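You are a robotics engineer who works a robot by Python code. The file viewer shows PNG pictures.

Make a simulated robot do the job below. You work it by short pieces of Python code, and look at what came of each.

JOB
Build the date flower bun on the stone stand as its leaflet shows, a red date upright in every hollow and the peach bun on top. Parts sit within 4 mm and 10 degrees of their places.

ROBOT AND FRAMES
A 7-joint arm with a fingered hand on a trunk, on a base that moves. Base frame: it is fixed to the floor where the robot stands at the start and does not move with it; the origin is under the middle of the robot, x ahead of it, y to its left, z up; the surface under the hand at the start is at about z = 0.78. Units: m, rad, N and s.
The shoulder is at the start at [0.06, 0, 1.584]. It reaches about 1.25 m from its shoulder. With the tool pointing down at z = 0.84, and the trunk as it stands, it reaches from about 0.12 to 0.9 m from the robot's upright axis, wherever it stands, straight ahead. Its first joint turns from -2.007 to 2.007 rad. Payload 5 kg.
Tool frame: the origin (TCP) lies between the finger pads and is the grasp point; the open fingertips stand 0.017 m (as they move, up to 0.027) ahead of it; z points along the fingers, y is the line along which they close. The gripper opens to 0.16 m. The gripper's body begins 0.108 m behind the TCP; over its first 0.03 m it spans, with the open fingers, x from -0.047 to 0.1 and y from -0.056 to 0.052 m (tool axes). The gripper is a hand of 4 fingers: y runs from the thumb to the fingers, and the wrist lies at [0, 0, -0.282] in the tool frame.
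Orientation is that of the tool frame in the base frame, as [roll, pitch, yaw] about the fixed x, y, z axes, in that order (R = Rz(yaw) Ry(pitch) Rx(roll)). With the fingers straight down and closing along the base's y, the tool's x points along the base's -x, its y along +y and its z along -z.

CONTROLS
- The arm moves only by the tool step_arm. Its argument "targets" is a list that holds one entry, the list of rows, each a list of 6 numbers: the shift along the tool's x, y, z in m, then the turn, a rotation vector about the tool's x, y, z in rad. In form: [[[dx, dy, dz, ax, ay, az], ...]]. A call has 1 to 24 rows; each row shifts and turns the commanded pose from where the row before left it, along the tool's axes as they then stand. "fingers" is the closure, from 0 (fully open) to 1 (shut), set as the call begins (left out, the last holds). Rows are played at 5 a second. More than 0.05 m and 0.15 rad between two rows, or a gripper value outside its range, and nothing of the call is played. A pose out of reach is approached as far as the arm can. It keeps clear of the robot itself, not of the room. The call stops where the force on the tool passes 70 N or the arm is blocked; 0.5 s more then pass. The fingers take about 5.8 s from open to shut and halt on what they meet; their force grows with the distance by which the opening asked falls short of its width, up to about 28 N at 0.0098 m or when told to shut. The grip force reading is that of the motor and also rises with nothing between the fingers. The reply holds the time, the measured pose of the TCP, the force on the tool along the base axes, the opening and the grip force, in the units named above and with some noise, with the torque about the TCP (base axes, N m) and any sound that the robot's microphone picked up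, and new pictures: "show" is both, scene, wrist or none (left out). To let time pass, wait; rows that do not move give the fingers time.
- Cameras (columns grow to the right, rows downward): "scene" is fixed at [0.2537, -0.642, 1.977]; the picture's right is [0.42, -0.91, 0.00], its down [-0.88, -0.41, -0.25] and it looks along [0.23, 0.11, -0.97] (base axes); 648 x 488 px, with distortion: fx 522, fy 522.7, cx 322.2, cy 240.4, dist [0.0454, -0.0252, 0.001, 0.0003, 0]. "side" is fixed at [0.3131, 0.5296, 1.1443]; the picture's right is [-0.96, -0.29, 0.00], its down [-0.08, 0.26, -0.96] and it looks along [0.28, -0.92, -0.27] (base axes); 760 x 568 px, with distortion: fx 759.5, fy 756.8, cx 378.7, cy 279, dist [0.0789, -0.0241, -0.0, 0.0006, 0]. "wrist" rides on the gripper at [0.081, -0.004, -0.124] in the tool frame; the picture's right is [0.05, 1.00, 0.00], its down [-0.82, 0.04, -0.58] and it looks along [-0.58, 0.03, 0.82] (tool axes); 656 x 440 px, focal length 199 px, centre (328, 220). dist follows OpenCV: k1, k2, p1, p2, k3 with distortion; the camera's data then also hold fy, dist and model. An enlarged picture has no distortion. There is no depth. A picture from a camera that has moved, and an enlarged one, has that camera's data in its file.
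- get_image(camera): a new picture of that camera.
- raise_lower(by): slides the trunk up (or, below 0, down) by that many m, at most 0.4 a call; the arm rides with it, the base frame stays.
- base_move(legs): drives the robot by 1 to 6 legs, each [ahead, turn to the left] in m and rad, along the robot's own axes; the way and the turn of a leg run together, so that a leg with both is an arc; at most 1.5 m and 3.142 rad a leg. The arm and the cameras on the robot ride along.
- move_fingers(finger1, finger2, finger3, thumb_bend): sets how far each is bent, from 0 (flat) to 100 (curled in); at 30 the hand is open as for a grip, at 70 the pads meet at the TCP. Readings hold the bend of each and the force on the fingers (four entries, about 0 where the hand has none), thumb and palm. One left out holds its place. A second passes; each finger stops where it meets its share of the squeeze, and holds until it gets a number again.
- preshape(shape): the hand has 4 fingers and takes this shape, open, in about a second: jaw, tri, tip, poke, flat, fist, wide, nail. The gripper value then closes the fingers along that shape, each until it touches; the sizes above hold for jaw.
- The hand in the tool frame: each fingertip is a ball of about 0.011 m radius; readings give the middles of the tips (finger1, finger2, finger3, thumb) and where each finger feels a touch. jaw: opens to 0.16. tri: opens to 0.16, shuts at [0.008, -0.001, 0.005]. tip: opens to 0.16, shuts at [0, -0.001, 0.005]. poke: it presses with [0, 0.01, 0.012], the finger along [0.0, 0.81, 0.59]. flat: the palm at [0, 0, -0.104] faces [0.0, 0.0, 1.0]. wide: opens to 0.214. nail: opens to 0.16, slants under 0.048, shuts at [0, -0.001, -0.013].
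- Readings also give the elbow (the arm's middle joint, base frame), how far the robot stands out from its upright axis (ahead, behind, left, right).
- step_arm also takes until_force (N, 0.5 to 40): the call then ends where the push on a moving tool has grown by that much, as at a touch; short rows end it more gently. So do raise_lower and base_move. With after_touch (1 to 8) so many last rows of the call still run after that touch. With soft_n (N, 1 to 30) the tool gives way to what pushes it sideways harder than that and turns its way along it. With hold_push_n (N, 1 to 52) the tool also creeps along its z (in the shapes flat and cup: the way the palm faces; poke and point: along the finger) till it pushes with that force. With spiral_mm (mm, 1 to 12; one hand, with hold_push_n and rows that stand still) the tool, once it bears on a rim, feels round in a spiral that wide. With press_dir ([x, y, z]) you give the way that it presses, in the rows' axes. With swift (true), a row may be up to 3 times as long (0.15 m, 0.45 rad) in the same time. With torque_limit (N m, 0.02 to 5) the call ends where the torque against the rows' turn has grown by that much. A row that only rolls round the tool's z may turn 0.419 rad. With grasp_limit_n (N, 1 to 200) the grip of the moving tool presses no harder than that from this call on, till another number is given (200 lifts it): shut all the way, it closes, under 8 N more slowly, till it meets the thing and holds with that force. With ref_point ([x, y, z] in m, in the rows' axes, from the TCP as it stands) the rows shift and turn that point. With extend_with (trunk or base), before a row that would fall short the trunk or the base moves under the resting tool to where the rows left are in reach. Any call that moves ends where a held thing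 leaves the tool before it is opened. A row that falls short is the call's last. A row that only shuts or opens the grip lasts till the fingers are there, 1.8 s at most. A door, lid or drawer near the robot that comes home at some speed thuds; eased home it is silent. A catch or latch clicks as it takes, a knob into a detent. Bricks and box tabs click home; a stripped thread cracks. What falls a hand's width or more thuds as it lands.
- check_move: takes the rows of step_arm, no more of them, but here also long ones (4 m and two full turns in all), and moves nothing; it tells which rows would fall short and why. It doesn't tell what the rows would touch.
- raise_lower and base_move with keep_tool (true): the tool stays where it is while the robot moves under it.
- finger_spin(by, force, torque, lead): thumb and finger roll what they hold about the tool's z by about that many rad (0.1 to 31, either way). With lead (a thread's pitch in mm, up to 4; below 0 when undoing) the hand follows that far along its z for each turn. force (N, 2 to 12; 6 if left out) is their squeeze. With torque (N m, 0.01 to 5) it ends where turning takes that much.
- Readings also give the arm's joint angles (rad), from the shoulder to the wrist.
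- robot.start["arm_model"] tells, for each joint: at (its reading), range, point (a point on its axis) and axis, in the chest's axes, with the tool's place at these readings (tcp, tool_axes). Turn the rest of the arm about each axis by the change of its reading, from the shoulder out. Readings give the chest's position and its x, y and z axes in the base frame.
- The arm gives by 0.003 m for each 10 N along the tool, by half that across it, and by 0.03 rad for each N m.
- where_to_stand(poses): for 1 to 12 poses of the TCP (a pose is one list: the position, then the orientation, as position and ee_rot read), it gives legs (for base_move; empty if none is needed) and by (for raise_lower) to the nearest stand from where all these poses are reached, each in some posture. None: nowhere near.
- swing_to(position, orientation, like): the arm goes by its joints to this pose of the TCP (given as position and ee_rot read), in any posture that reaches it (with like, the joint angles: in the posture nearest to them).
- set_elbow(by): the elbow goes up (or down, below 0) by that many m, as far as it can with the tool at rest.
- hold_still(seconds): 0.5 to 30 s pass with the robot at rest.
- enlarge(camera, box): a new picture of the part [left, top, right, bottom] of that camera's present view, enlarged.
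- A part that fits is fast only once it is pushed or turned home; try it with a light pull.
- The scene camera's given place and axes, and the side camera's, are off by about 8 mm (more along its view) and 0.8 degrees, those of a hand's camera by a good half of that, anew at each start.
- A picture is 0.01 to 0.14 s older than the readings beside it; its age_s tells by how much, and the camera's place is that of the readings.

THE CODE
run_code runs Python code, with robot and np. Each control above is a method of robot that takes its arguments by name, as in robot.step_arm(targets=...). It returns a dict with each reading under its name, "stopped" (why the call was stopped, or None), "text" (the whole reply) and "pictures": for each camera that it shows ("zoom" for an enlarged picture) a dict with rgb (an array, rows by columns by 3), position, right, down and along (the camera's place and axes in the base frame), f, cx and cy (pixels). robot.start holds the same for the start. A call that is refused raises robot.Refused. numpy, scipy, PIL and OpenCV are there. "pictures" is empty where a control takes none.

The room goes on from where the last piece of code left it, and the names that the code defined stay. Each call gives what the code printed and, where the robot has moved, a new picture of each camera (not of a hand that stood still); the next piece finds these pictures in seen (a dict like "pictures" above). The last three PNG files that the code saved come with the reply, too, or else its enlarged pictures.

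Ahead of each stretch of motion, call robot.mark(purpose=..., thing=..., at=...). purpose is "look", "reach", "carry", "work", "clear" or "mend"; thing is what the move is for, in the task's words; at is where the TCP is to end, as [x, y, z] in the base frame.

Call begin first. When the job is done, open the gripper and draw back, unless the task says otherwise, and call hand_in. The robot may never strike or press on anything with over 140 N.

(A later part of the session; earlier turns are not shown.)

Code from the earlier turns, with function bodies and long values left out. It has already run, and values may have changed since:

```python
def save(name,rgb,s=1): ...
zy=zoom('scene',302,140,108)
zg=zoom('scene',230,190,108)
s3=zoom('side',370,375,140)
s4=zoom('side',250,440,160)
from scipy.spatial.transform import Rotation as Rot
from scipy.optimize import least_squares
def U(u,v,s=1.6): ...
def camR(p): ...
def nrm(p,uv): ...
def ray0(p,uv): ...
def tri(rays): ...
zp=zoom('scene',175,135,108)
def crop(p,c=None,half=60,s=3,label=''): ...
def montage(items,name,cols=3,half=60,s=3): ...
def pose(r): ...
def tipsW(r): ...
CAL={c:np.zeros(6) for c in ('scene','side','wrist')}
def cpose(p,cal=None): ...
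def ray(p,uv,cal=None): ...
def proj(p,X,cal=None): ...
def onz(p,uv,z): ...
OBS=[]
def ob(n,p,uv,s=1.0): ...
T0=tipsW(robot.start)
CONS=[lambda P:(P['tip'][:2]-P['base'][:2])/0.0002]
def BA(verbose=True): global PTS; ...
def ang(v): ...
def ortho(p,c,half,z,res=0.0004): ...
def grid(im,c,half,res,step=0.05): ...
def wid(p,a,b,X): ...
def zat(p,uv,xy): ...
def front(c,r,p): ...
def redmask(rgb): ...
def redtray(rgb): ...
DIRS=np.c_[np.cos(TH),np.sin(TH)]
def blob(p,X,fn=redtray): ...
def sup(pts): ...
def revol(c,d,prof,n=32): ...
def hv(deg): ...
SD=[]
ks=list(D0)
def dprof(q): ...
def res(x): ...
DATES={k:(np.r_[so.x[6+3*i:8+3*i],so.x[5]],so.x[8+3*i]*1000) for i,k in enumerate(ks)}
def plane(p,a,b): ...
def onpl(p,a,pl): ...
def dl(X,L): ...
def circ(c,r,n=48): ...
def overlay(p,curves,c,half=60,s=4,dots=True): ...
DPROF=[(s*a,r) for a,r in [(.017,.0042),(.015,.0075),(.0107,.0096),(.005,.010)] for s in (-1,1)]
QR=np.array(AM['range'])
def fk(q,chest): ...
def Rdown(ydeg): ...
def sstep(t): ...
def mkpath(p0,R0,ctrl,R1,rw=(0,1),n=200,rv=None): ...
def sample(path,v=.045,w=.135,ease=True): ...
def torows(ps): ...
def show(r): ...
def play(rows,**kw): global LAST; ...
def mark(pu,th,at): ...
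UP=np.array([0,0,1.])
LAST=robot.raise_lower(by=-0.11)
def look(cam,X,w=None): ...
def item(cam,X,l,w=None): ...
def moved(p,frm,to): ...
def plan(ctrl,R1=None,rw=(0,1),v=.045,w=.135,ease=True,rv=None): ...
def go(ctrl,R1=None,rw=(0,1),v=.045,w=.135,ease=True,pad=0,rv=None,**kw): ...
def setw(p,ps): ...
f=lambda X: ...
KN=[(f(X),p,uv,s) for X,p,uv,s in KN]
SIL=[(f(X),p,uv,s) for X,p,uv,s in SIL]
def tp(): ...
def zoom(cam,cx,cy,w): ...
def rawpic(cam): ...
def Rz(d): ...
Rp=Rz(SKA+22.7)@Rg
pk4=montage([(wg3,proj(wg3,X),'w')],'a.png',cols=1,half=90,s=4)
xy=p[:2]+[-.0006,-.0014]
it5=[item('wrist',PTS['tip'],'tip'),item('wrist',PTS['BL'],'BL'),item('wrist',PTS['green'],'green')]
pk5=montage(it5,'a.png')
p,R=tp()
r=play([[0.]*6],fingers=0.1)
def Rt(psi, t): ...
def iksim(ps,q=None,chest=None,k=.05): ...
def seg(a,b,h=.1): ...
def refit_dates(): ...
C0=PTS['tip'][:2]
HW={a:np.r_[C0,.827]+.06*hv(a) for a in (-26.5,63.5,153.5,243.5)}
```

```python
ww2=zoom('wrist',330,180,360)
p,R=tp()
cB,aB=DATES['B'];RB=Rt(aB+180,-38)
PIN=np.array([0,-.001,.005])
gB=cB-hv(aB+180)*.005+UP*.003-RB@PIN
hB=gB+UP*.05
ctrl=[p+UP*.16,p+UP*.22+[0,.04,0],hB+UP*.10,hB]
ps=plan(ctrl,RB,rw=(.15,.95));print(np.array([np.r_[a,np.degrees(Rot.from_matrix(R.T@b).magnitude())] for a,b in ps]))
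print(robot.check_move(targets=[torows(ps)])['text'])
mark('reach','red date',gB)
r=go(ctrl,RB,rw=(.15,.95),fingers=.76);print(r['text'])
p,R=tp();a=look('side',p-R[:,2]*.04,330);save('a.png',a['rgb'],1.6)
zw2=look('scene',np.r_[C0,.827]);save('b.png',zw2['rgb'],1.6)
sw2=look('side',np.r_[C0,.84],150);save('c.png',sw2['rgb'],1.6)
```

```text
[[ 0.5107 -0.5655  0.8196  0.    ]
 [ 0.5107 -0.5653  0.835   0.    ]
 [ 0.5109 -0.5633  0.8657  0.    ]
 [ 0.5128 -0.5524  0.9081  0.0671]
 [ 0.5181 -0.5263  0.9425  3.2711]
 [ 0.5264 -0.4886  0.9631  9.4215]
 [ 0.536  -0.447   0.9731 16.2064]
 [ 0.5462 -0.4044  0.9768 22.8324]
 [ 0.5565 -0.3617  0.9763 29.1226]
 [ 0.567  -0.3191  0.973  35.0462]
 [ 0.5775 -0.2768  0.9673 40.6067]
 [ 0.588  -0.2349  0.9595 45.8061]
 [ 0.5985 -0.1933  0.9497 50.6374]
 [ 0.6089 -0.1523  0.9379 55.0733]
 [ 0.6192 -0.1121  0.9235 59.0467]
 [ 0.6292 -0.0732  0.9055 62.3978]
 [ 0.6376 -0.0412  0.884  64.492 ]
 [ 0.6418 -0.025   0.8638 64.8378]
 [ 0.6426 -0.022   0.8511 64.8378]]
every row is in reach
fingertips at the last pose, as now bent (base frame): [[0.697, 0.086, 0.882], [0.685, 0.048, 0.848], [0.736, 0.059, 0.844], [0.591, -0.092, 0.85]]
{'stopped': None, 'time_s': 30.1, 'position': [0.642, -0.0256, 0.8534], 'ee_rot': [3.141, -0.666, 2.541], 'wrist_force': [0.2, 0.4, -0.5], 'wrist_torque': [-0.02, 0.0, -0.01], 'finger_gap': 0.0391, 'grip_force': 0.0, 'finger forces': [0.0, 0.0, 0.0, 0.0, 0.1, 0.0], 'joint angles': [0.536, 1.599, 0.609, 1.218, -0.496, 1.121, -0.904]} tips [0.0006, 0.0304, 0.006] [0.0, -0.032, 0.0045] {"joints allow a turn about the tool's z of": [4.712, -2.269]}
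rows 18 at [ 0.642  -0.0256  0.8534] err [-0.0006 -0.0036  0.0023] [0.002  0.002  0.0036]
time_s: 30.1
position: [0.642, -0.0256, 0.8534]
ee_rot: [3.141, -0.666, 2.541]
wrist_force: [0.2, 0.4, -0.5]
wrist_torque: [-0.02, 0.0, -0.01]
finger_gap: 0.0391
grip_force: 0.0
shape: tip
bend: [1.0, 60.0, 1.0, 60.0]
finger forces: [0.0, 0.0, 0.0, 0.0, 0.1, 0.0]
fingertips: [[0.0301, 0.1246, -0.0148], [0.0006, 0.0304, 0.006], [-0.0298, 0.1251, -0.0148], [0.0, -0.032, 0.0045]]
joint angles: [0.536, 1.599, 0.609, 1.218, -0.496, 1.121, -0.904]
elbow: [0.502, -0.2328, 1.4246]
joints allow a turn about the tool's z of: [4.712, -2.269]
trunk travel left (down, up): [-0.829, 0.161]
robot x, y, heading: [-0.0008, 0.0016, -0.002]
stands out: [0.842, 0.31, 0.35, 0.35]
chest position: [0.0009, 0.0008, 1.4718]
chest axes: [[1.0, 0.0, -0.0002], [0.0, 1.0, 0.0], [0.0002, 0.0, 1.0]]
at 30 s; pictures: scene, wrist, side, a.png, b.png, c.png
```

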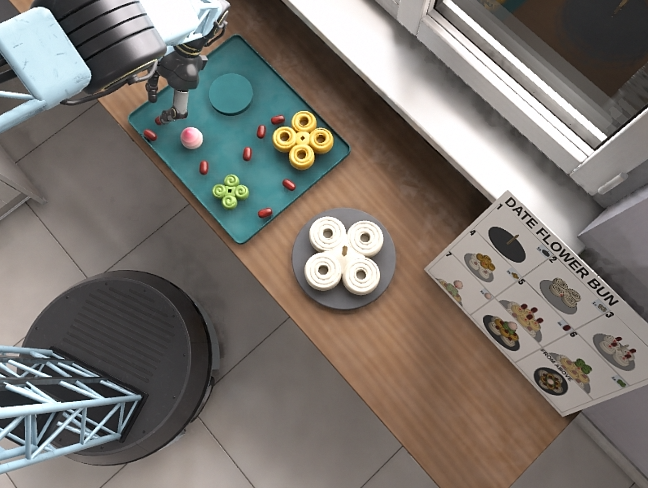

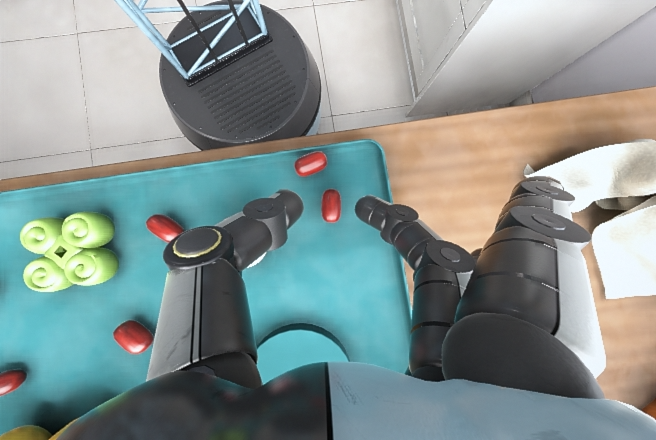

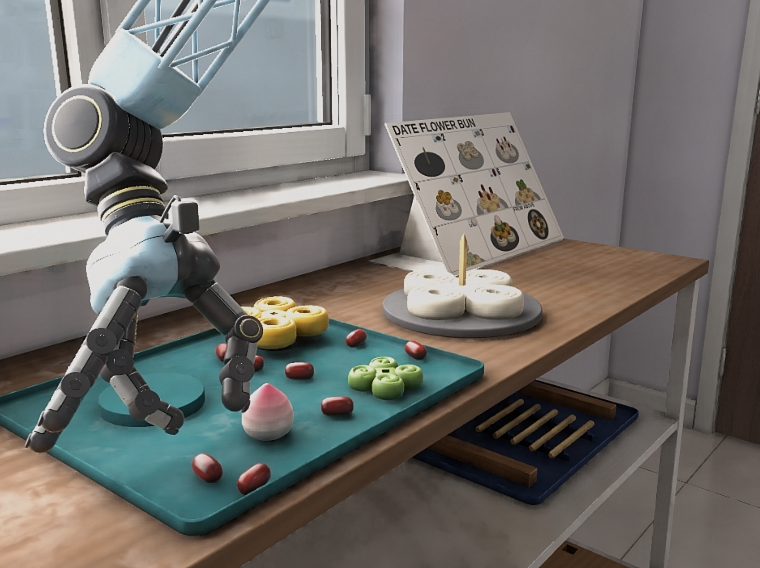

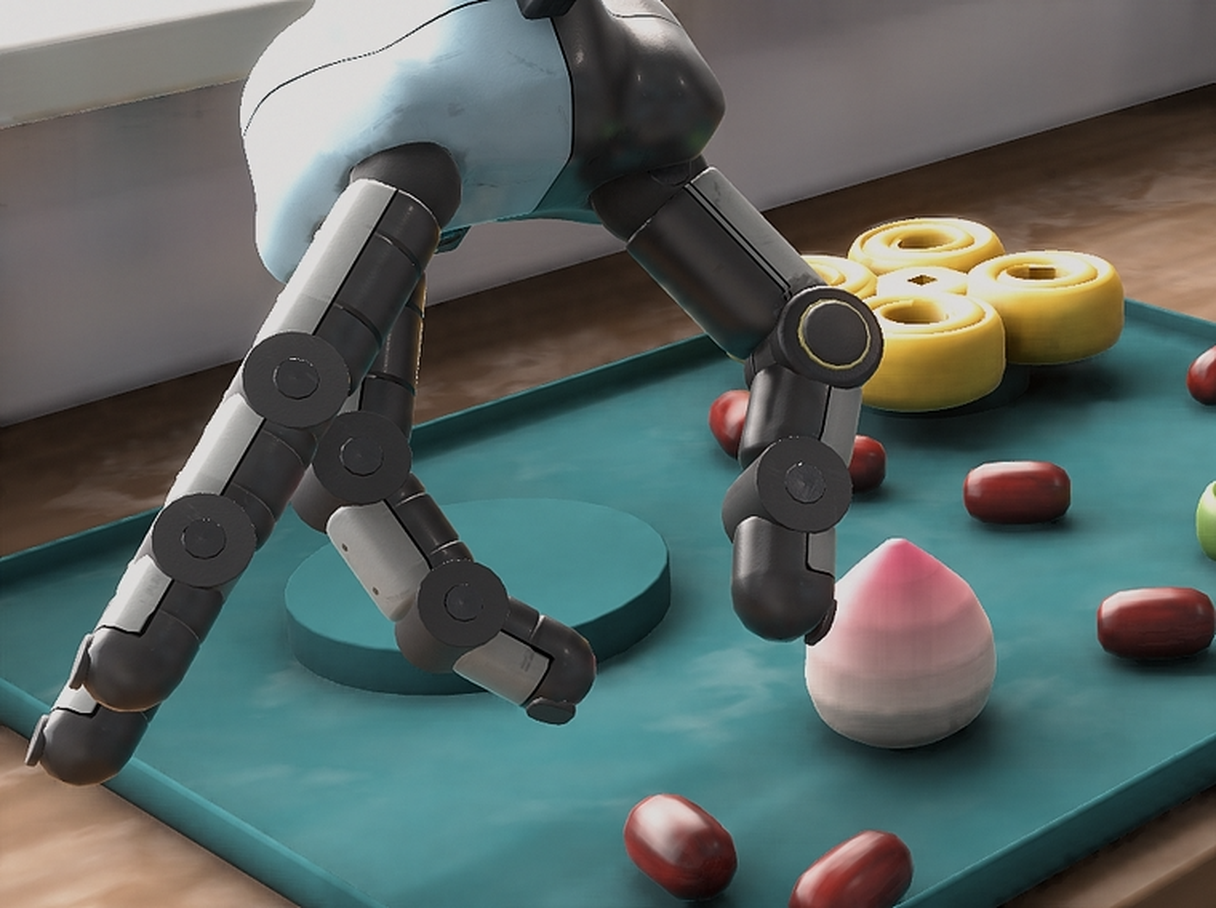

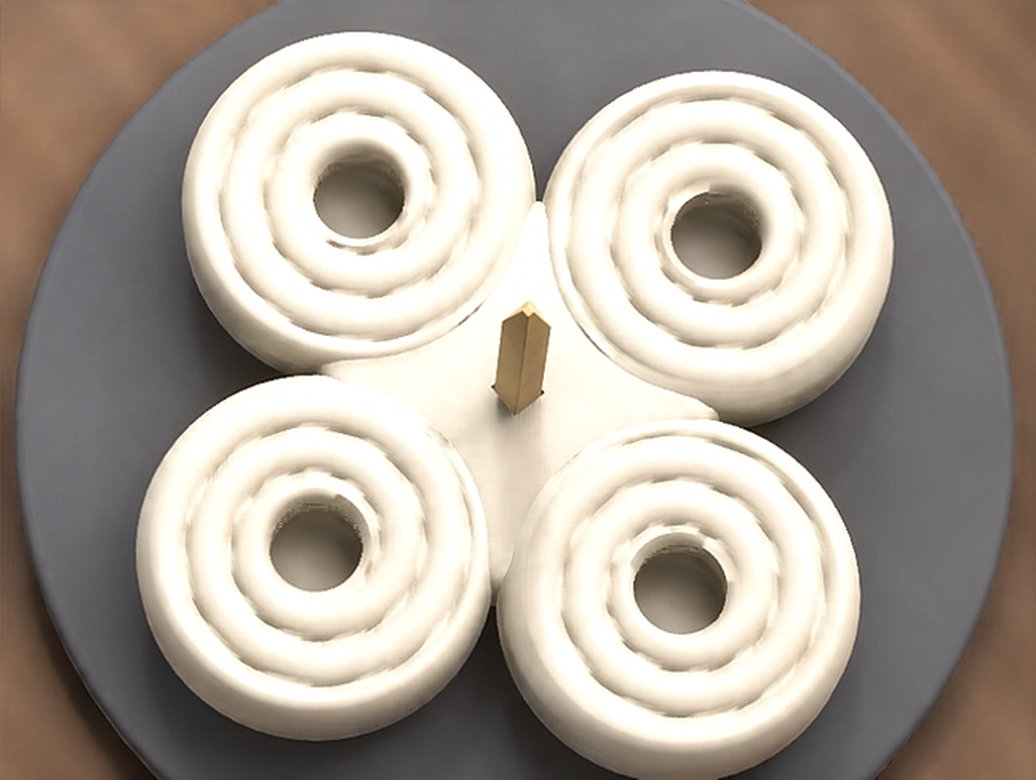

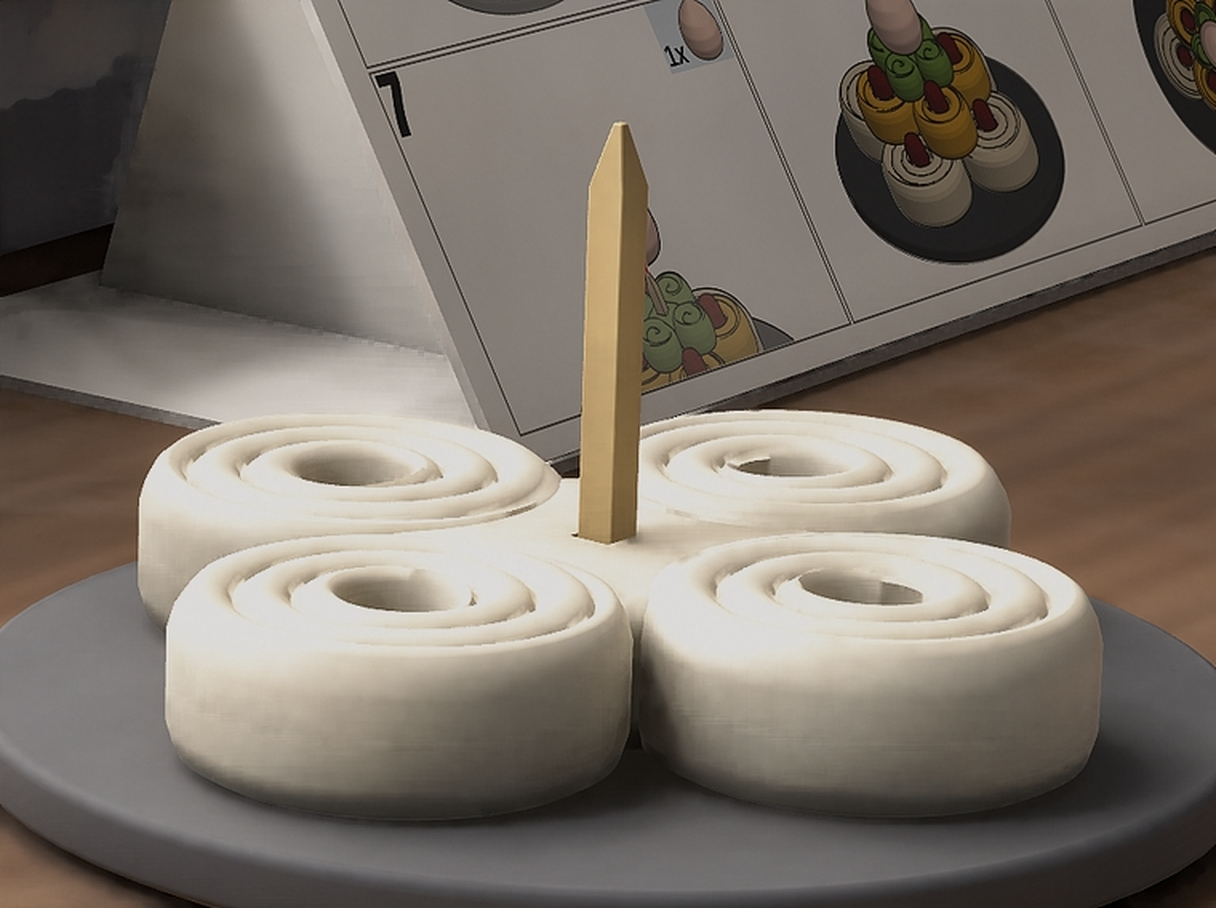

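```python
aside=a;p,R=tp()
def ontool(pic,uv,x,ax=0):
    pp,RR=pic['tool'];o,d=ray(pic,uv);o=RR.T@(o-pp);d=RR.T@d;return o+d*(x-o[ax])/d[ax]
for n,uv,x in [('f1 base',(410,185),.03),('f1 pip',(295,377),.043),('f1 dip',(203,538),.043),('f2 pip',(362,455),.013),('f2 dip',(462,600),.013),('f2 nail',(551,715),0),('f2 nail e',(574,715),0),('th base',(650,195),0),('th 1',(835,333),.017),('th 2',(805,482),.015),('th nail',(820,630),0),('th ball',(781,592),0),('f1 ball',(140,655),.03),('f3 ball',(90,733),-.03)]:
    print(n,ontool(aside,U(*uv),x))
for th,a_,b_ in [(63.5,(359,194),(400,588)),(-26.5,(717,234),(358,465)),(243.5,(680,586),(790,459)),(153.5,(316,544),(860,584))]:
    X,e=tri([ray(zw2,U(*a_)),ray(sw2,U(*b_))]);v=X[:2]-C0;print(th,X,e,np.linalg.norm(v),ang(v))
print('tip now',proj(sw2,PTS['tip'])*1.6+.3,proj(zw2,PTS['tip'])*1.6+.3)
PE,e=tri([ray(zp,U(645,345)),ray(s4,U(733,28))]);print('peach',PE,e,wid(s4,(542,290),(937,290),PE-UP*.03))
wB=look('wrist',cB);sB=look('side',cB)
pts=revol(cB,hv(aB),DPROF)
save('a.png',np.hstack([overlay(wB,[pts],cB,130,2),overlay(sB,[pts],cB,130,2)]))
wt=look('wrist',p+R@PIN,160)
def ballsil(pic,X,r=.011,n=24):
    o,_=cpose(pic);return revol(X,X-o,[(0,r)],n)
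T=tipsW(LAST)
save('b.png',overlay(wt,[ballsil(wt,T[1]),ballsil(wt,T[3])],p+R@PIN,260,2))
a2=zoom('side',150,200,300);save('c.png',a2['rgb'],1.6)
```

```text
f1 base [ 0.03    0.0351 -0.1069]
f1 pip [ 0.043   0.0783 -0.0621]
f1 dip [ 0.043   0.1066 -0.0316]
f2 pip [ 0.013   0.0598 -0.0502]
f2 dip [ 0.013   0.0485 -0.0112]
f2 nail [0.     0.0327 0.0178]
f2 nail e [0.     0.0275 0.0194]
th base [ 0.     -0.0355 -0.1045]
th 1 [ 0.017  -0.0622 -0.0518]
th 2 [ 0.015  -0.041  -0.0167]
th nail [ 0.     -0.0383  0.0171]
th ball [ 0.     -0.032   0.0051]
f1 ball [ 0.03    0.1219 -0.0139]
f3 ball [-0.03    0.1223 -0.0142]
63.5 [ 0.5368 -0.5138  0.827 ] [0.0002 0.0002] 0.06022434086949887 62.957856423913334
-26.5 [ 0.5633 -0.594   0.8268] [0. 0.] 0.05999287514810991 -26.19594058325891
243.5 [ 0.4834 -0.6203  0.8275] [0.0004 0.0004] 0.05885945934174582 -116.21513203402881
153.5 [ 0.4574 -0.5402  0.8271] [0.0008 0.0008] 0.058748659494016246 152.3142639319472
tip now [620.7088 122.6379] [529.4162 311.919 ]
peach [ 0.6212 -0.1131  0.838 ] [0.0018 0.0018] 0.051437626132117976
at 30 s; pictures: a.png, b.png, c.png
```

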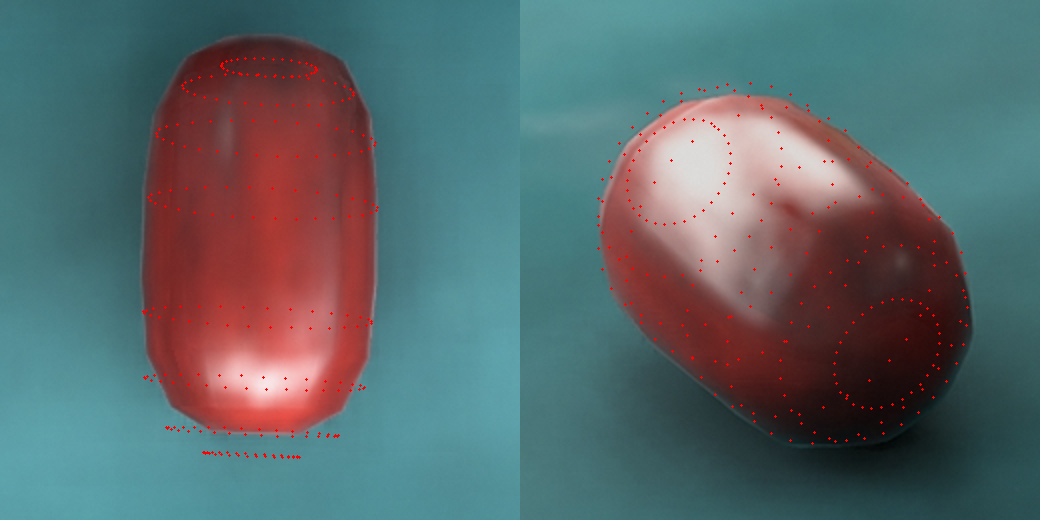

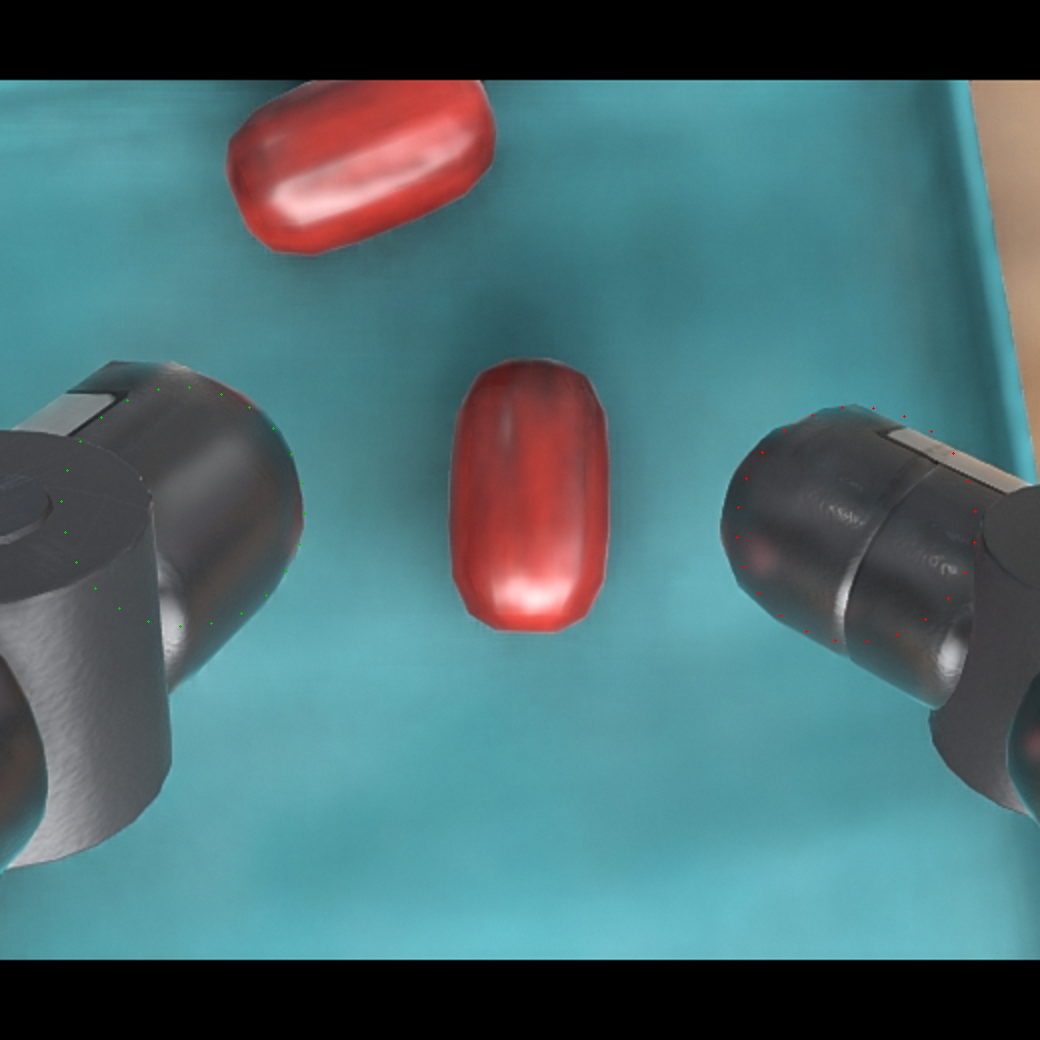

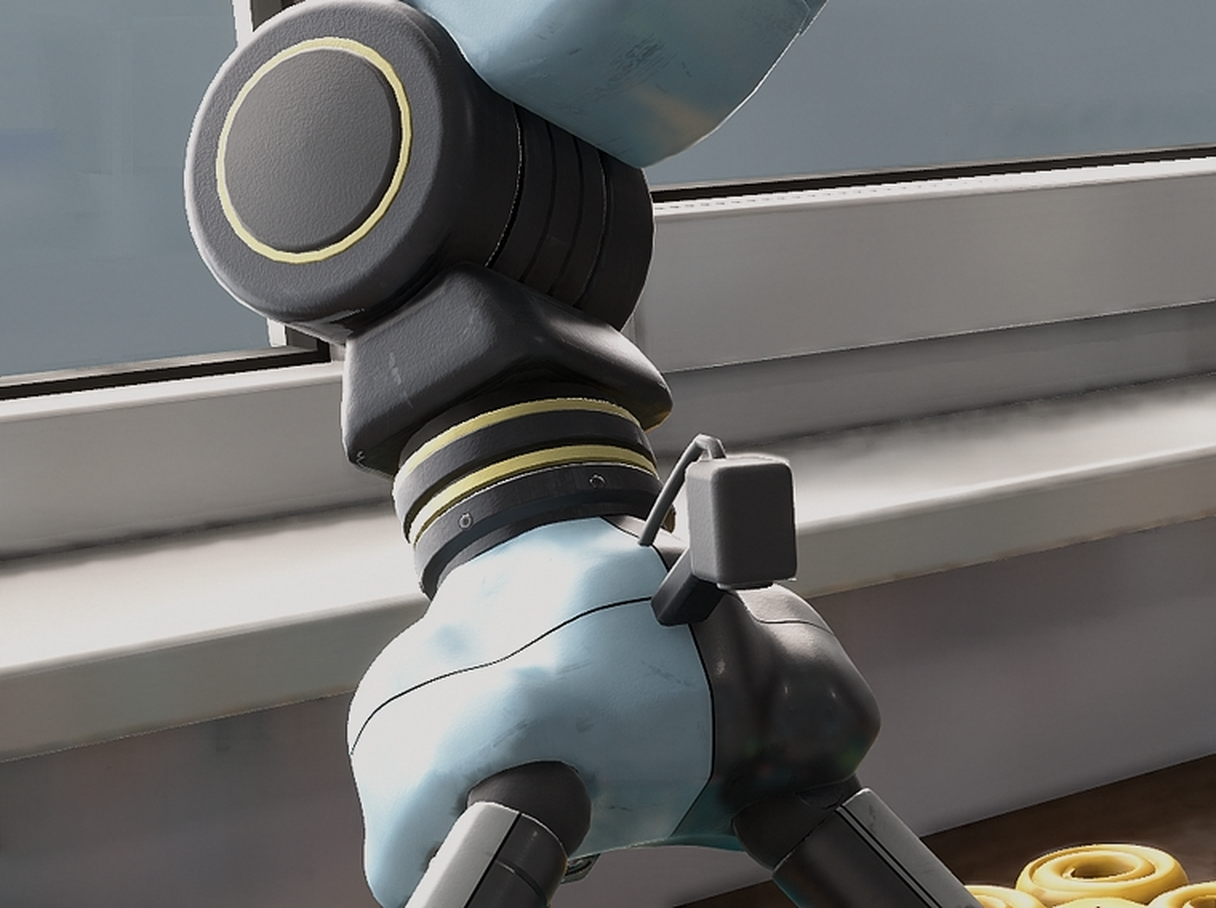

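```python
def BA(show=('tip','base')):
    global PTS
    names=sorted({o[0] for o in OBS});cams=['scene','side','wrist']
    key=lambda p:tuple(np.round(p['position'],5))
    keys=sorted({key(o[1]) for o in OBS if o[1]['cam']=='wrist'});nk=len(keys);off=18+6*nk
    X0=[tri([ray(p,uv) for n_,p,uv,s in OBS if n_==n])[0] for n in names]
    allo=[(p,uv,s) for n,p,uv,s in OBS]+[(p,uv,s) for X,p,uv,s in KN]+[(p,uv,s) for X,p,uv,s in SIL];no,n2=len(OBS),len(OBS)+len(KN)
    Rc=np.array([camR(p) for p,_,_ in allo]);Pc=np.array([p['position'] for p,_,_ in allo]);N=np.array([nrm(p,uv) for p,uv,_ in allo]);F=np.array([p['f'] for p,_,_ in allo]);S=np.array([s for _,_,s in allo])
    ci=np.array([cams.index(p['cam']) for p,_,_ in allo]);ki=np.array([keys.index(key(p)) if (p['cam']=='wrist' and i<no) else nk for i,(p,_,_) in enumerate(allo)])
    pi=np.array([names.index(o[0]) for o in OBS]);XK=np.array([o[0] for o in KN+SIL])
    pri=np.concatenate([k*np.array([.005,.005,.01,.009,.009,.009]) for k in(1,1,.55)]+[[.0005]*3+[.001]*3]*nk)
    def res(x):
        c=x[:18].reshape(3,6)[ci]+np.r_[x[18:off],np.zeros(6)].reshape(-1,6)[ki];P=x[off:].reshape(-1,3)
        o=Pc+np.einsum('nij,nj->ni',Rc,c[:,:3]);R=Rc@Rot.from_rotvec(c[:,3:]).as_matrix()
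        q=np.einsum('ni,nij->nj',np.r_[P[pi],XK]-o,R)
        e=((q[:,:2]/q[:,2:]-N)*(F/S)[:,None])[:n2]
        d=np.c_[N,np.ones(len(N))];d/=np.linalg.norm(d,axis=1)[:,None]
        es=((np.linalg.norm(np.cross(q,d),axis=1)-.011)/S)[n2:]
        PP=dict(zip(names,P))
        return np.concatenate([e.ravel(),es,x[:off]/pri]+[np.atleast_1d(f(PP)) for f in CONS])
    so=least_squares(res,np.r_[np.concatenate([CAL[c] for c in cams]),np.zeros(6*nk),np.concatenate(X0)],x_scale=0.001,loss='soft_l1',f_scale=2)
    for i,c in enumerate(cams): CAL[c]=so.x[6*i:6*i+6]
    PTS=dict(zip(names,so.x[off:].reshape(-1,3)))
    print(CAL,{n:PTS[n] for n in show},'cost',so.cost);print(np.c_[np.array(keys),so.x[18:off].reshape(-1,6)*1000].round(2))
def cen_uv(p,h,c,d):
    hm=sup(proj(p,revol(c,d,DPROF)));s=np.linalg.lstsq(np.c_[DIRS,np.ones(48)],h-hm,rcond=None)[0];return proj(p,c)+s[:2]
for k,p,h in SD:
    if k in 'BCDG': ob('d'+k,p,cen_uv(p,h,DATES[k][0],hv(DATES[k][1])),1.5)
ob('dB',wB,cen_uv(wB,sup(blob(wB,cB)),cB,hv(aB)),1.5)
CONS.append(lambda P:[(P['d'+k][2]-P['dB'][2])/.0002 for k in 'CDG'])
CONS.append(lambda P:[(P['BL'][2]-P['BR'][2])/.0003,(P['TL'][2]-P['TR'][2])/.0003])
ob('tip',*pk5(178,210),2);ob('BL',*pk5(490,188),1.5)
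KN+=[(T[3],aside,U(781,592),2),(T[1],aside,U(553,663),3)]
f=lambda X,Y:(X/2-260+np.round(proj(wt,tp()[0]+tp()[1]@PIN))[0],Y/2-260+np.round(proj(wt,tp()[0]+tp()[1]@PIN))[1])
SIL+=[(T[1],wt,f(*q),.0006) for q in [(720,520),(760,440),(745,590),(820,410)]]
SIL=[(X,p,uv,s if np.linalg.norm(X-T0[3])>.002 else .003) for X,p,uv,s in SIL]
BA(('tip','base','dB','dC','dD','dG','yellow','green'));refit_dates()
print('thumb r',[np.linalg.norm(np.cross(T[3]-ray(wt,f(*q))[0],ray(wt,f(*q))[1])) for q in [(303,510),(270,420),(180,367),(270,590)]])
print('cam',[ontool(a2,U(*q),0.006,1) for q in [(716,470),(722,585),(687,470),(690,570)]])
```

```text
{'scene': array([ 0.0038,  0.0017,  0.0143, -0.0053, -0.0123, -0.0029]), 'side': array([ 0.0031,  0.0016,  0.0047, -0.0019, -0.0008, -0.0026]), 'wrist': array([-0.0008, -0.0009,  0.0017, -0.0075,  0.0013, -0.0014])} {'tip': array([ 0.5092, -0.5662,  0.9027]), 'base': array([ 0.5091, -0.5662,  0.7954]), 'dB': array([ 0.6346, -0.0167,  0.7945]), 'dC': array([ 0.5668, -0.1703,  0.7944]), 'dD': array([ 0.6423, -0.2486,  0.7944]), 'dG': array([ 0.614 , -0.3747,  0.7945]), 'yellow': array([ 0.7242, -0.3588,  0.8232]), 'green': array([ 0.5387, -0.257 ,  0.8033])} cost 16.934573973090583
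[[ 0.14 -0.7   1.1  -0.18  0.16 -0.2  -0.36 -0.65 -0.24]
 [ 0.14 -0.7   1.21  0.08 -0.14 -0.16  0.11  0.07 -0.3 ]
 [ 0.43 -0.6   0.94  0.16  0.07  0.26  0.03  0.8   0.74]
 [ 0.43 -0.6   1.02  0.23 -0.33 -0.    0.18  0.13 -0.  ]
 [ 0.65 -0.04  1.   -0.26  0.39  0.03 -0.31 -0.21 -0.01]
 [ 0.7  -0.17  0.95 -0.19  0.07  0.   -0.04 -0.11 -0.  ]
 [ 0.71 -0.17  0.99  0.38  0.11  0.01 -0.08  0.24  0.04]]
1.2287776919154498 {'A': ([0.5864, -0.0119, 0.7943], np.float64(80.6)), 'B': ([0.6347, -0.0171, 0.7943], np.float64(-34.6)), 'C': ([0.5668, -0.1703, 0.7943], np.float64(23.1)), 'D': ([0.6423, -0.2487, 0.7943], np.float64(18.9)), 'E': ([0.7091, -0.253, 0.7943], np.float64(15.3)), 'F': ([0.7544, -0.2757, 0.7943], np.float64(-48.4)), 'G': ([0.6139, -0.3747, 0.7943], np.float64(78.5)), 'H': ([0.5278, -0.3548, 0.7943], np.float64(-45.5))}
thumb r [np.float64(0.010974062938337007), np.float64(0.011373953734378071), np.float64(0.012735382182618623), np.float64(0.010921349280233809)]
cam [array([ 0.1068,  0.006 , -0.1424]), array([ 0.0912,  0.006 , -0.1241]), array([ 0.0943,  0.006 , -0.1497]), array([ 0.0794,  0.006 , -0.1341])]
at 30 s; pictures: none, as the robot has not moved
```

```python
C0=PTS['tip'][:2].copy();ZT=.7845
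def chain(L):
    out=[]
    for a,b in zip(L[:-1],L[1:]):
        a,b=np.array(a,float),np.array(b,float);n=int(np.linalg.norm((b-a)[:3])/.006)+1
        out+=[a+(b-a)*i/n for i in range(n+1)]
    return np.array(out)
def hand(g=.034):
    s=(g-.039)/2
    H={'f2':chain([(0,.035,-.107,.0135),(0,.061+s*.3,-.05,.015),(0,.0495+s*.9,-.011,.014)]),
       'f2t':np.r_[chain([(0,.0495+s*.9,-.011,.012),(0,.0304+s,.006,.011)]),[[x,.030+s,.016,.003] for x in(-.003,.003)]],
       'th':chain([(0,-.0355,-.1045,.017),(0,-.062-s*.4,-.052,.018),(0,-.041-s,-.0167,.015)]),
       'tht':np.r_[chain([(0,-.041-s,-.0167,.012),(0,-.032-s,.0045,.0115)]),[[x,-.038-s,.014,.003] for x in(-.003,.003)]],
       'palm':np.array([(x,y,z,.02) for x in(-.04,-.02,0,.03) for y in(-.037,0,.035) for z in(-.125,-.15)]),
       'cam':chain([(.05,-.005,-.135,.01),(.094,-.005,-.137,.019)]),
       'wrist':chain([(0,0,-.17,.035),(0,0,-.22,.045),(0,0,-.282,.068)])}
    for n,x in(('f1',.03),('f3',-.03)): H[n]=np.r_[chain([(x,.035,-.107,.0135),(x,.079,-.062,.015),(x,.107,-.032,.014),(x,.125,-.015,.012)]),[[x,.119,-.010,.012]]]
    return H
def cyl(P,c,r,top):
    a=np.hypot(P[:,0]-c[0],P[:,1]-c[1])-r;b=P[:,2]-top
    return np.where((a>0)&(b>0),np.hypot(a,b),np.maximum(a,b))
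def cap(P,a,b,r):
    d=b-a;t=np.clip((P-a)@d/(d@d),0,1);return np.linalg.norm(P-a-t[:,None]*d,axis=1)-r
pl=plane(s4,(540,900),(1216,532));RIM1=[onpl(zp,(100,293),pl),onpl(zp,(540,778),pl)]
pl=plane(s3,(400,4),(1216,237));RIM2=[onpl(zg,(1036,568),pl),onpl(zg,(790,778),pl)]
EU,EV=hv(-22.6),hv(67.4);TU0=np.mean([x@EU for x in RIM1]);TV0=np.mean([x@EV for x in RIM2]);TV1=onz(zp,U(200,98),.794)@EV;TU1=onz(zy,U(800,268),.794)@EU
print(RIM1,RIM2,TU0,TU1,TV0,TV1)
PE=np.r_[tri([ray(zp,U(674,425)),ray(s4,U(739,295))])[0][:2],.838];print(PE)
def rimd(P):
    u=P@EU;v=P@EV;a=np.maximum(np.maximum(TU0+.002-u,u-TU1+.002),np.maximum(TV0+.002-v,v-TV1+.002))
    return np.hypot(a,np.maximum(P[:,2]-.7925,0))-.002
def leaf(P):
    a=PTS['TL'];e1=PTS['TR']-a;e1/=np.linalg.norm(e1);e2=PTS['BL']-a;e2-=e1*(e2@e1);e2/=np.linalg.norm(e2)
    Q=a+np.clip((P-a)@e1,0,.42)[:,None]*e1+np.clip((P-a)@e2,0,.3)[:,None]*e2;return np.linalg.norm(P-Q,axis=1)-.005
mn=lambda L:np.min(L,axis=0)
WA=[-26.5,63.5,153.5,243.5];YA=[18.5,108.5,198.5,288.5]
ENV={'floor':lambda P:P[:,2]-ZT,'rim':rimd,'leaf':leaf,
 'sill':lambda P:np.minimum(np.hypot(np.maximum(.972-P@EU,0),np.maximum(P[:,2]-.935,0)),1.04-P@EU),
 'riserW':lambda P:cyl(P,PTS['white'],.053,.798),'riserY':lambda P:cyl(P,PTS['yellow'],.038,.798),
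 'yellow':lambda P:mn([cyl(P,PTS['yellow']+.043*hv(22.3+90*i),.0305,.825) for i in range(4)]),
 'green':lambda P:mn([cyl(P,PTS['green']+.0265*hv(22.3+90*i),.0185,.805) for i in range(4)]),
 'peach':lambda P:mn([np.linalg.norm(P-np.r_[PE[:2],z],axis=1)-r for z,r in((.805,.0265),(.816,.019),(.834,.005))]),
 'stand':lambda P:cyl(P,C0,.121,.7955),'skewer':lambda P:cyl(P,C0,.0056,.903),
 'whiteS':lambda P:mn([cyl(P,np.r_[C0,0]+.06*hv(a),.0425,.8275) for a in WA]+[cyl(P,C0,.045,.826)])}
for k in ks: ENV['d'+k]=(lambda k:lambda P:cap(P,DATES[k][0]-.008*hv(DATES[k][1]),DATES[k][0]+.008*hv(DATES[k][1]),.01))(k)
ENVX={'yellowS':lambda P:mn([cyl(P,np.r_[C0,0]+.043*hv(a),.0305,.853) for a in YA]+[cyl(P,C0,.02,.852)])}
for a in WA: ENVX['w%d'%a]=(lambda a:lambda P:cyl(P,np.r_[C0,0]+.06*hv(a),.003,.836)-.007)(a)
for a in YA: ENVX['y%d'%a]=(lambda a:lambda P:cyl(P,np.r_[C0,0]+.043*hv(a),.003,.862)-.007)(a)
HAND=hand()
def clear(p,R,env,H=None,skip=()):
    H=H or HAND;S=np.concatenate(list(H.values()));nm=sum([[k]*len(v) for k,v in H.items()],[]);P=p+S[:,:3]@R.T;best=(9,'','');tipm=np.array([n in('f2t','tht') for n in nm])
    for e,f in env.items():
        d=f(P)-S[:,3]
        if e in skip: d=np.where(tipm,9,d)
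        i=d.argmin()
        if d[i]<best[0]: best=(float(d[i]),nm[i],e)
    return best
def pickpose(k,flip,typ,tilt,roll,off=.005,gapz=.001):
    c,a=DATES[k];da=a+180*flip;d=hv(da)
    R=Rt(da,-tilt) if typ=='U' else Rt(da+180,tilt)
    ax=np.cross(R[:,1],UP);Q=Rot.from_rotvec(ax*np.radians(roll)).as_matrix();R=Q@R
    p=c-d*off-R@PIN;n=Q@UP
    for i in range(3):
        lo=min((p+H[:,:3]@R.T)[:,2].__sub__(H[:,3]).min() for H in(HAND['f2t'],HAND['tht']));p=p+n*(ZT+gapz-lo)/n[2]
    return p,R,R.T@d,R.T@(c-p)
for k in ks:
    env={e:f for e,f in ENV.items() if e!='d'+k and not(e=='yellow' and k in'EFG')}
    for flip in(0,1):
        for typ in'UL':
            o=[]
            for tilt,roll in((30,3),(38,5),(45,7)):
                p,R,dt,ct=pickpose(k,flip,typ,tilt,roll);c=clear(p,R,env,skip=('floor',));o.append('%5.1f %s/%s'%(c[0]*1000,c[1],c[2]))
            print(k,flip,typ,'psi %4.0f'%(ang(R[:,0])%360),' | '.join('%-20s'%x for x in o))
def ranges(ok,A): return [int(a) for a,o in zip(A,ok) if o]
for rr,zz,AA,ex in((.06,.842,WA,'w'),(.043,.868,YA,'wy')):
    th=AA[2];env={e:f for e,f in {**ENV,**{e:f for e,f in ENVX.items() if e[0] in ex}}.items() if e!=ex[-1]+'%d'%th and (e in('stand','skewer','whiteS','floor') or e in ENVX)}
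    for typ in'UL':
        for tilt in(30,38,45):
            o=[]
            for dl in range(-180,180,15):
                R=Rt(th+dl,90-tilt) if typ=='U' else Rt(th+dl+180,tilt-90)
                p=np.r_[C0,zz]+rr*hv(th)+.005*hv(th+dl)-R@PIN;c=clear(p,R,env,skip=('whiteS','yellowS'));o.append(c[0]*1000)
            print(rr,typ,tilt,' '.join('%4.0f'%x for x in o))
print('          ',' '.join('%4.0f'%x for x in range(-180,180,15)))
```

```text
[array([0.5902, 0.0429, 0.7954]), array([ 0.5224, -0.1233,  0.7939])] [array([ 0.556 , -0.3904,  0.7937]), array([ 0.483 , -0.3599,  0.7934])] 0.5290627390556811 0.8856960055866531 -0.14670166566973092 0.29404693326436854
[ 0.6187 -0.1104  0.838 ]
A 0 U psi   88  -3.4 f2t/dB         |  -2.5 f2t/dB         |  -3.0 f3/peach      
A 0 L psi  254  -4.4 tht/dB         |  -5.0 tht/dB         |  -5.5 tht/dB        
A 1 U psi  268  -8.2 tht/dB         |  -8.8 tht/dB         |  -9.4 tht/dB        
A 1 L psi   74  -8.4 f2t/dB         |  -6.8 f2t/dB         |  -5.3 f2t/dB        
B 0 U psi  332  -2.6 f3/rim         |  -2.2 f3/rim         |  -1.3 f3/rim        
B 0 L psi  138   7.4 f1/floor       |   5.3 th/dA          |   2.5 th/dA         
B 1 U psi  152   1.2 th/peach       |  -4.7 th/peach       |  -9.2 th/peach      
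B 1 L psi  318 -11.8 f1/peach       | -12.5 f1/peach       | -13.1 f1/peach      
C 0 U psi   30  -0.3 f3/green       |  -1.6 f3/green       |  -2.2 f3/green      
C 0 L psi  196   4.4 th/green       |   1.0 th/green       |  -2.2 th/green      
C 1 U psi  210  -2.6 f3/rim         |  -2.2 f3/rim         |  -1.1 f3/rim        
C 1 L psi   16  -1.7 f1/dD          |  -1.5 f1/dD          |  -1.0 f1/dD         
D 0 U psi   26  -3.2 f1/yellow      |  -3.3 f3/yellow      |  -4.3 f3/yellow     
D 0 L psi  192  -2.5 f3/peach       |   0.7 f1/dC          |   1.2 f1/dC         
D 1 U psi  206 -15.6 f3/peach       | -15.5 f3/peach       | -15.8 f3/peach      
D 1 L psi   12 -19.1 f1/yellow      | -19.8 f1/yellow      | -19.8 f1/yellow     
E 0 U psi   22  -6.1 f3/riserY      |  -5.8 f3/riserY      |  -4.8 f3/riserY     
E 0 L psi  188  -1.4 f1/peach       |  -1.2 f1/peach       |  -0.8 f1/peach      
E 1 U psi  202  -2.4 f3/riserW      |  -1.8 f3/riserW      |  -0.4 f3/riserW     
E 1 L psi    8   4.6 f1/riserY      |   4.2 f1/riserY      |   3.6 f1/riserY     
F 0 U psi  319   7.4 f3/floor       |   7.7 f3/floor       |   8.7 f3/floor      
F 0 L psi  125  -6.1 f1/riserW      |  -5.7 f1/riserW      |  -4.5 f1/riserW     
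F 1 U psi  139  -1.4 f3/rim         |  -1.3 f3/rim         | -10.0 wrist/sill    
F 1 L psi  305  -4.8 f1/riserY      |  -4.5 f1/riserY      | -28.3 wrist/sill    
G 0 U psi   85   7.4 f3/floor       |   6.5 th/rim         |   3.6 th/rim        
G 0 L psi  252   7.4 f1/floor       |   7.7 f1/floor       |  -5.2 cam/whiteS    
G 1 U psi  265   7.4 f3/floor       |   7.7 f3/floor       |   5.9 f3/green      
G 1 L psi   72  -6.1 f1/riserY      |  -5.8 f1/riserY      |  -4.8 f1/riserY     
H 0 U psi  321  -4.0 f2t/rim        |  -2.4 f2t/rim        |  -2.7 th/green      
H 0 L psi  128  -7.2 f1/green       |  -6.9 f1/green       |  -6.3 f1/green      
H 1 U psi  141  -3.1 tht/rim        |  -3.0 tht/rim        |  -3.0 tht/rim       
H 1 L psi  308  -3.6 f1/stand       |  -3.3 f1/stand       |  -2.3 f1/stand      
0.06 U 30   -6  -10  -15   -8  -20  -17  -16  -10  -15   -6   10   10   10   10   10   10   10   10    8    0  -13  -15    1    3
0.06 U 38    1   -7  -12   -5  -18  -16  -12   -7  -12   -5   12   12   12   12   12   12   12   12   11   -1  -16  -13    1   10
0.06 U 45    6   -6   -8   -4  -17  -15   -8   -6   -8   -3   13   13   13   13   13   13   13   13   10   -3  -17  -11   -2    7
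0.06 L 30   -5    3    1  -15  -13    0    8   10   10   10   10   10   10   10   10   -6  -15  -10  -16  -17  -20   -8  -15  -10
0.06 L 38    1   10    1  -13  -16   -1   11   12   12   12   12   12   12   12   12   -5  -12   -7  -12  -16  -18   -5  -12   -7
0.06 L 45    6    7   -2  -11  -17   -3   10   13   13   13   13   13   13   13   13   -3   -8   -6   -8  -15  -17   -4   -8   -6
0.043 U 30    0   -4   -5    0   -8  -15   -5   -4   -5    3   10   14   14   14   14   11    4   -1   -2   -8  -18  -11    0   -1
0.043 U 38    4   -2   -3    2   -8  -16   -6   -2   -3    3   11   15   15   16   14   11    5    1   -2   -9  -20  -10    1    2
0.043 U 45    7   -0   -2    2   -7  -16   -6   -0   -2    4   13   15   14   15   14   12    6    2   -2  -11  -19   -9    2    4
0.043 L 30    0   -1    0  -11  -18   -8   -2   -1    4   11   14   14   14   14   10    3   -5   -4   -5  -15   -8    0   -5   -4
0.043 L 38    4    2    1  -10  -20   -9   -2    1    5   11   14   16   15   15   11    3   -3   -2   -6  -16   -8    2   -3   -2
0.043 L 45    7    4    2   -9  -19  -11   -2    2    6   12   14   15   14   15   13    4   -2   -0   -6  -16   -7    2   -2   -0
           -180 -165 -150 -135 -120 -105  -90  -75  -60  -45  -30  -15    0   15   30   45   60   75   90  105  120  135  150  165
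at 30 s; pictures: none, as the robot has not moved
```

```python
def envfor(*ex): return {e:f for e,f in ENV.items() if e not in ex}
def pclear(ps,env,H=None,skip=()):
    out=[]
    for (pa,Ra),(pb,Rb) in zip(ps[:-1],ps[1:]):
        rv=Rot.from_matrix(Ra.T@Rb).as_rotvec()
        for t in(.34,.67,1): out.append(clear(pa+(pb-pa)*t,Ra@Rot.from_rotvec(rv*t).as_matrix(),env,H,skip))
    i=int(np.argmin([o[0] for o in out]));return round(out[i][0]*1000,1),out[i][1],out[i][2],'row %d/%d'%(i//3+1,len(ps)-1)
pg,Rg,dt,ct=pickpose('B',1,'U',24,3,off=.007,gapz=.0015);print(pg,dt,ct)
for ln in (145,160):
    Rq=Rt(ln,66);pq=HW[153.5]+UP*.015
    pp=[tp(),(pg,Rg)]+seg((pg,Rg),(pq,Rq))[1:]
    print(ln,robot.check_move(targets=[torows(pp)])['text'].split('fingertips')[0],clear(pq,Rq,envfor(),skip=('whiteS',)))
ctrl=[pg+UP*.03,pg+UP*.02,pg+UP*.003]
print(pclear(plan(ctrl,Rg,rw=(0,.6),v=.015),envfor('dB'),hand(.039),('floor',)),clear(pg,Rg,envfor('dB'),skip=('floor',)))
mark('reach','red date',pg)
r=go(ctrl,Rg,rw=(0,.6),v=.015,fingers=.795)
def viewdate(c,d,cams=('wrist','side'),name='a.png',half=200,s=1):
    T=tipsW(LAST);ims=[];P=[]
    for cam in cams:
        q=look(cam,c,{'wrist':140,'side':126,'scene':108}[cam]);P.append(q)
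        ims.append(overlay(q,[revol(c,d,DPROF,16),ballsil(q,T[1]),ballsil(q,T[3])],c,half,2))
    save(name,np.hstack(ims));return P
cB,aB=DATES['B'];P=viewdate(cB,hv(aB),half=215)
```

```text
[ 0.6424 -0.0218  0.8048] [0.9135 0.     0.4067] [ 0.004  -0.001   0.0133]
145 every row is in reach
 (0.005561846052923919, 'f2', 'whiteS')
160 every row is in reach
 (0.005523941765406269, 'f2', 'whiteS')
(5.5, 'th', 'peach', 'row 6/6') (0.004128167349375326, 'th', 'peach')
{'stopped': None, 'time_s': 31.6, 'position': [0.642, -0.0189, 0.8069], 'ee_rot': [3.082, -0.42, 2.56], 'wrist_force': [-0.5, 0.9, 0.5], 'wrist_torque': [-0.03, 0.0, 0.03], 'finger_gap': 0.0321, 'grip_force': 0.0, 'finger forces': [0.0, 0.0, 0.1, 0.1, 0.0, 0.0], 'joint angles': [0.517, 1.548, 0.531, 1.401, -0.604, 0.74, -0.806]} tips [-0.0001, 0.0255, 0.0059] [-0.0002, -0.0291, 0.0037] {"joints allow a turn about the tool's z of": [4.887, -2.443]}
rows 6 at [ 0.642  -0.0189  0.8069] err [-0.0004  0.0029 -0.0009] [ 0.0027  0.0003 -0.0019]
at 32 s; pictures: scene, wrist, side, a.png
```

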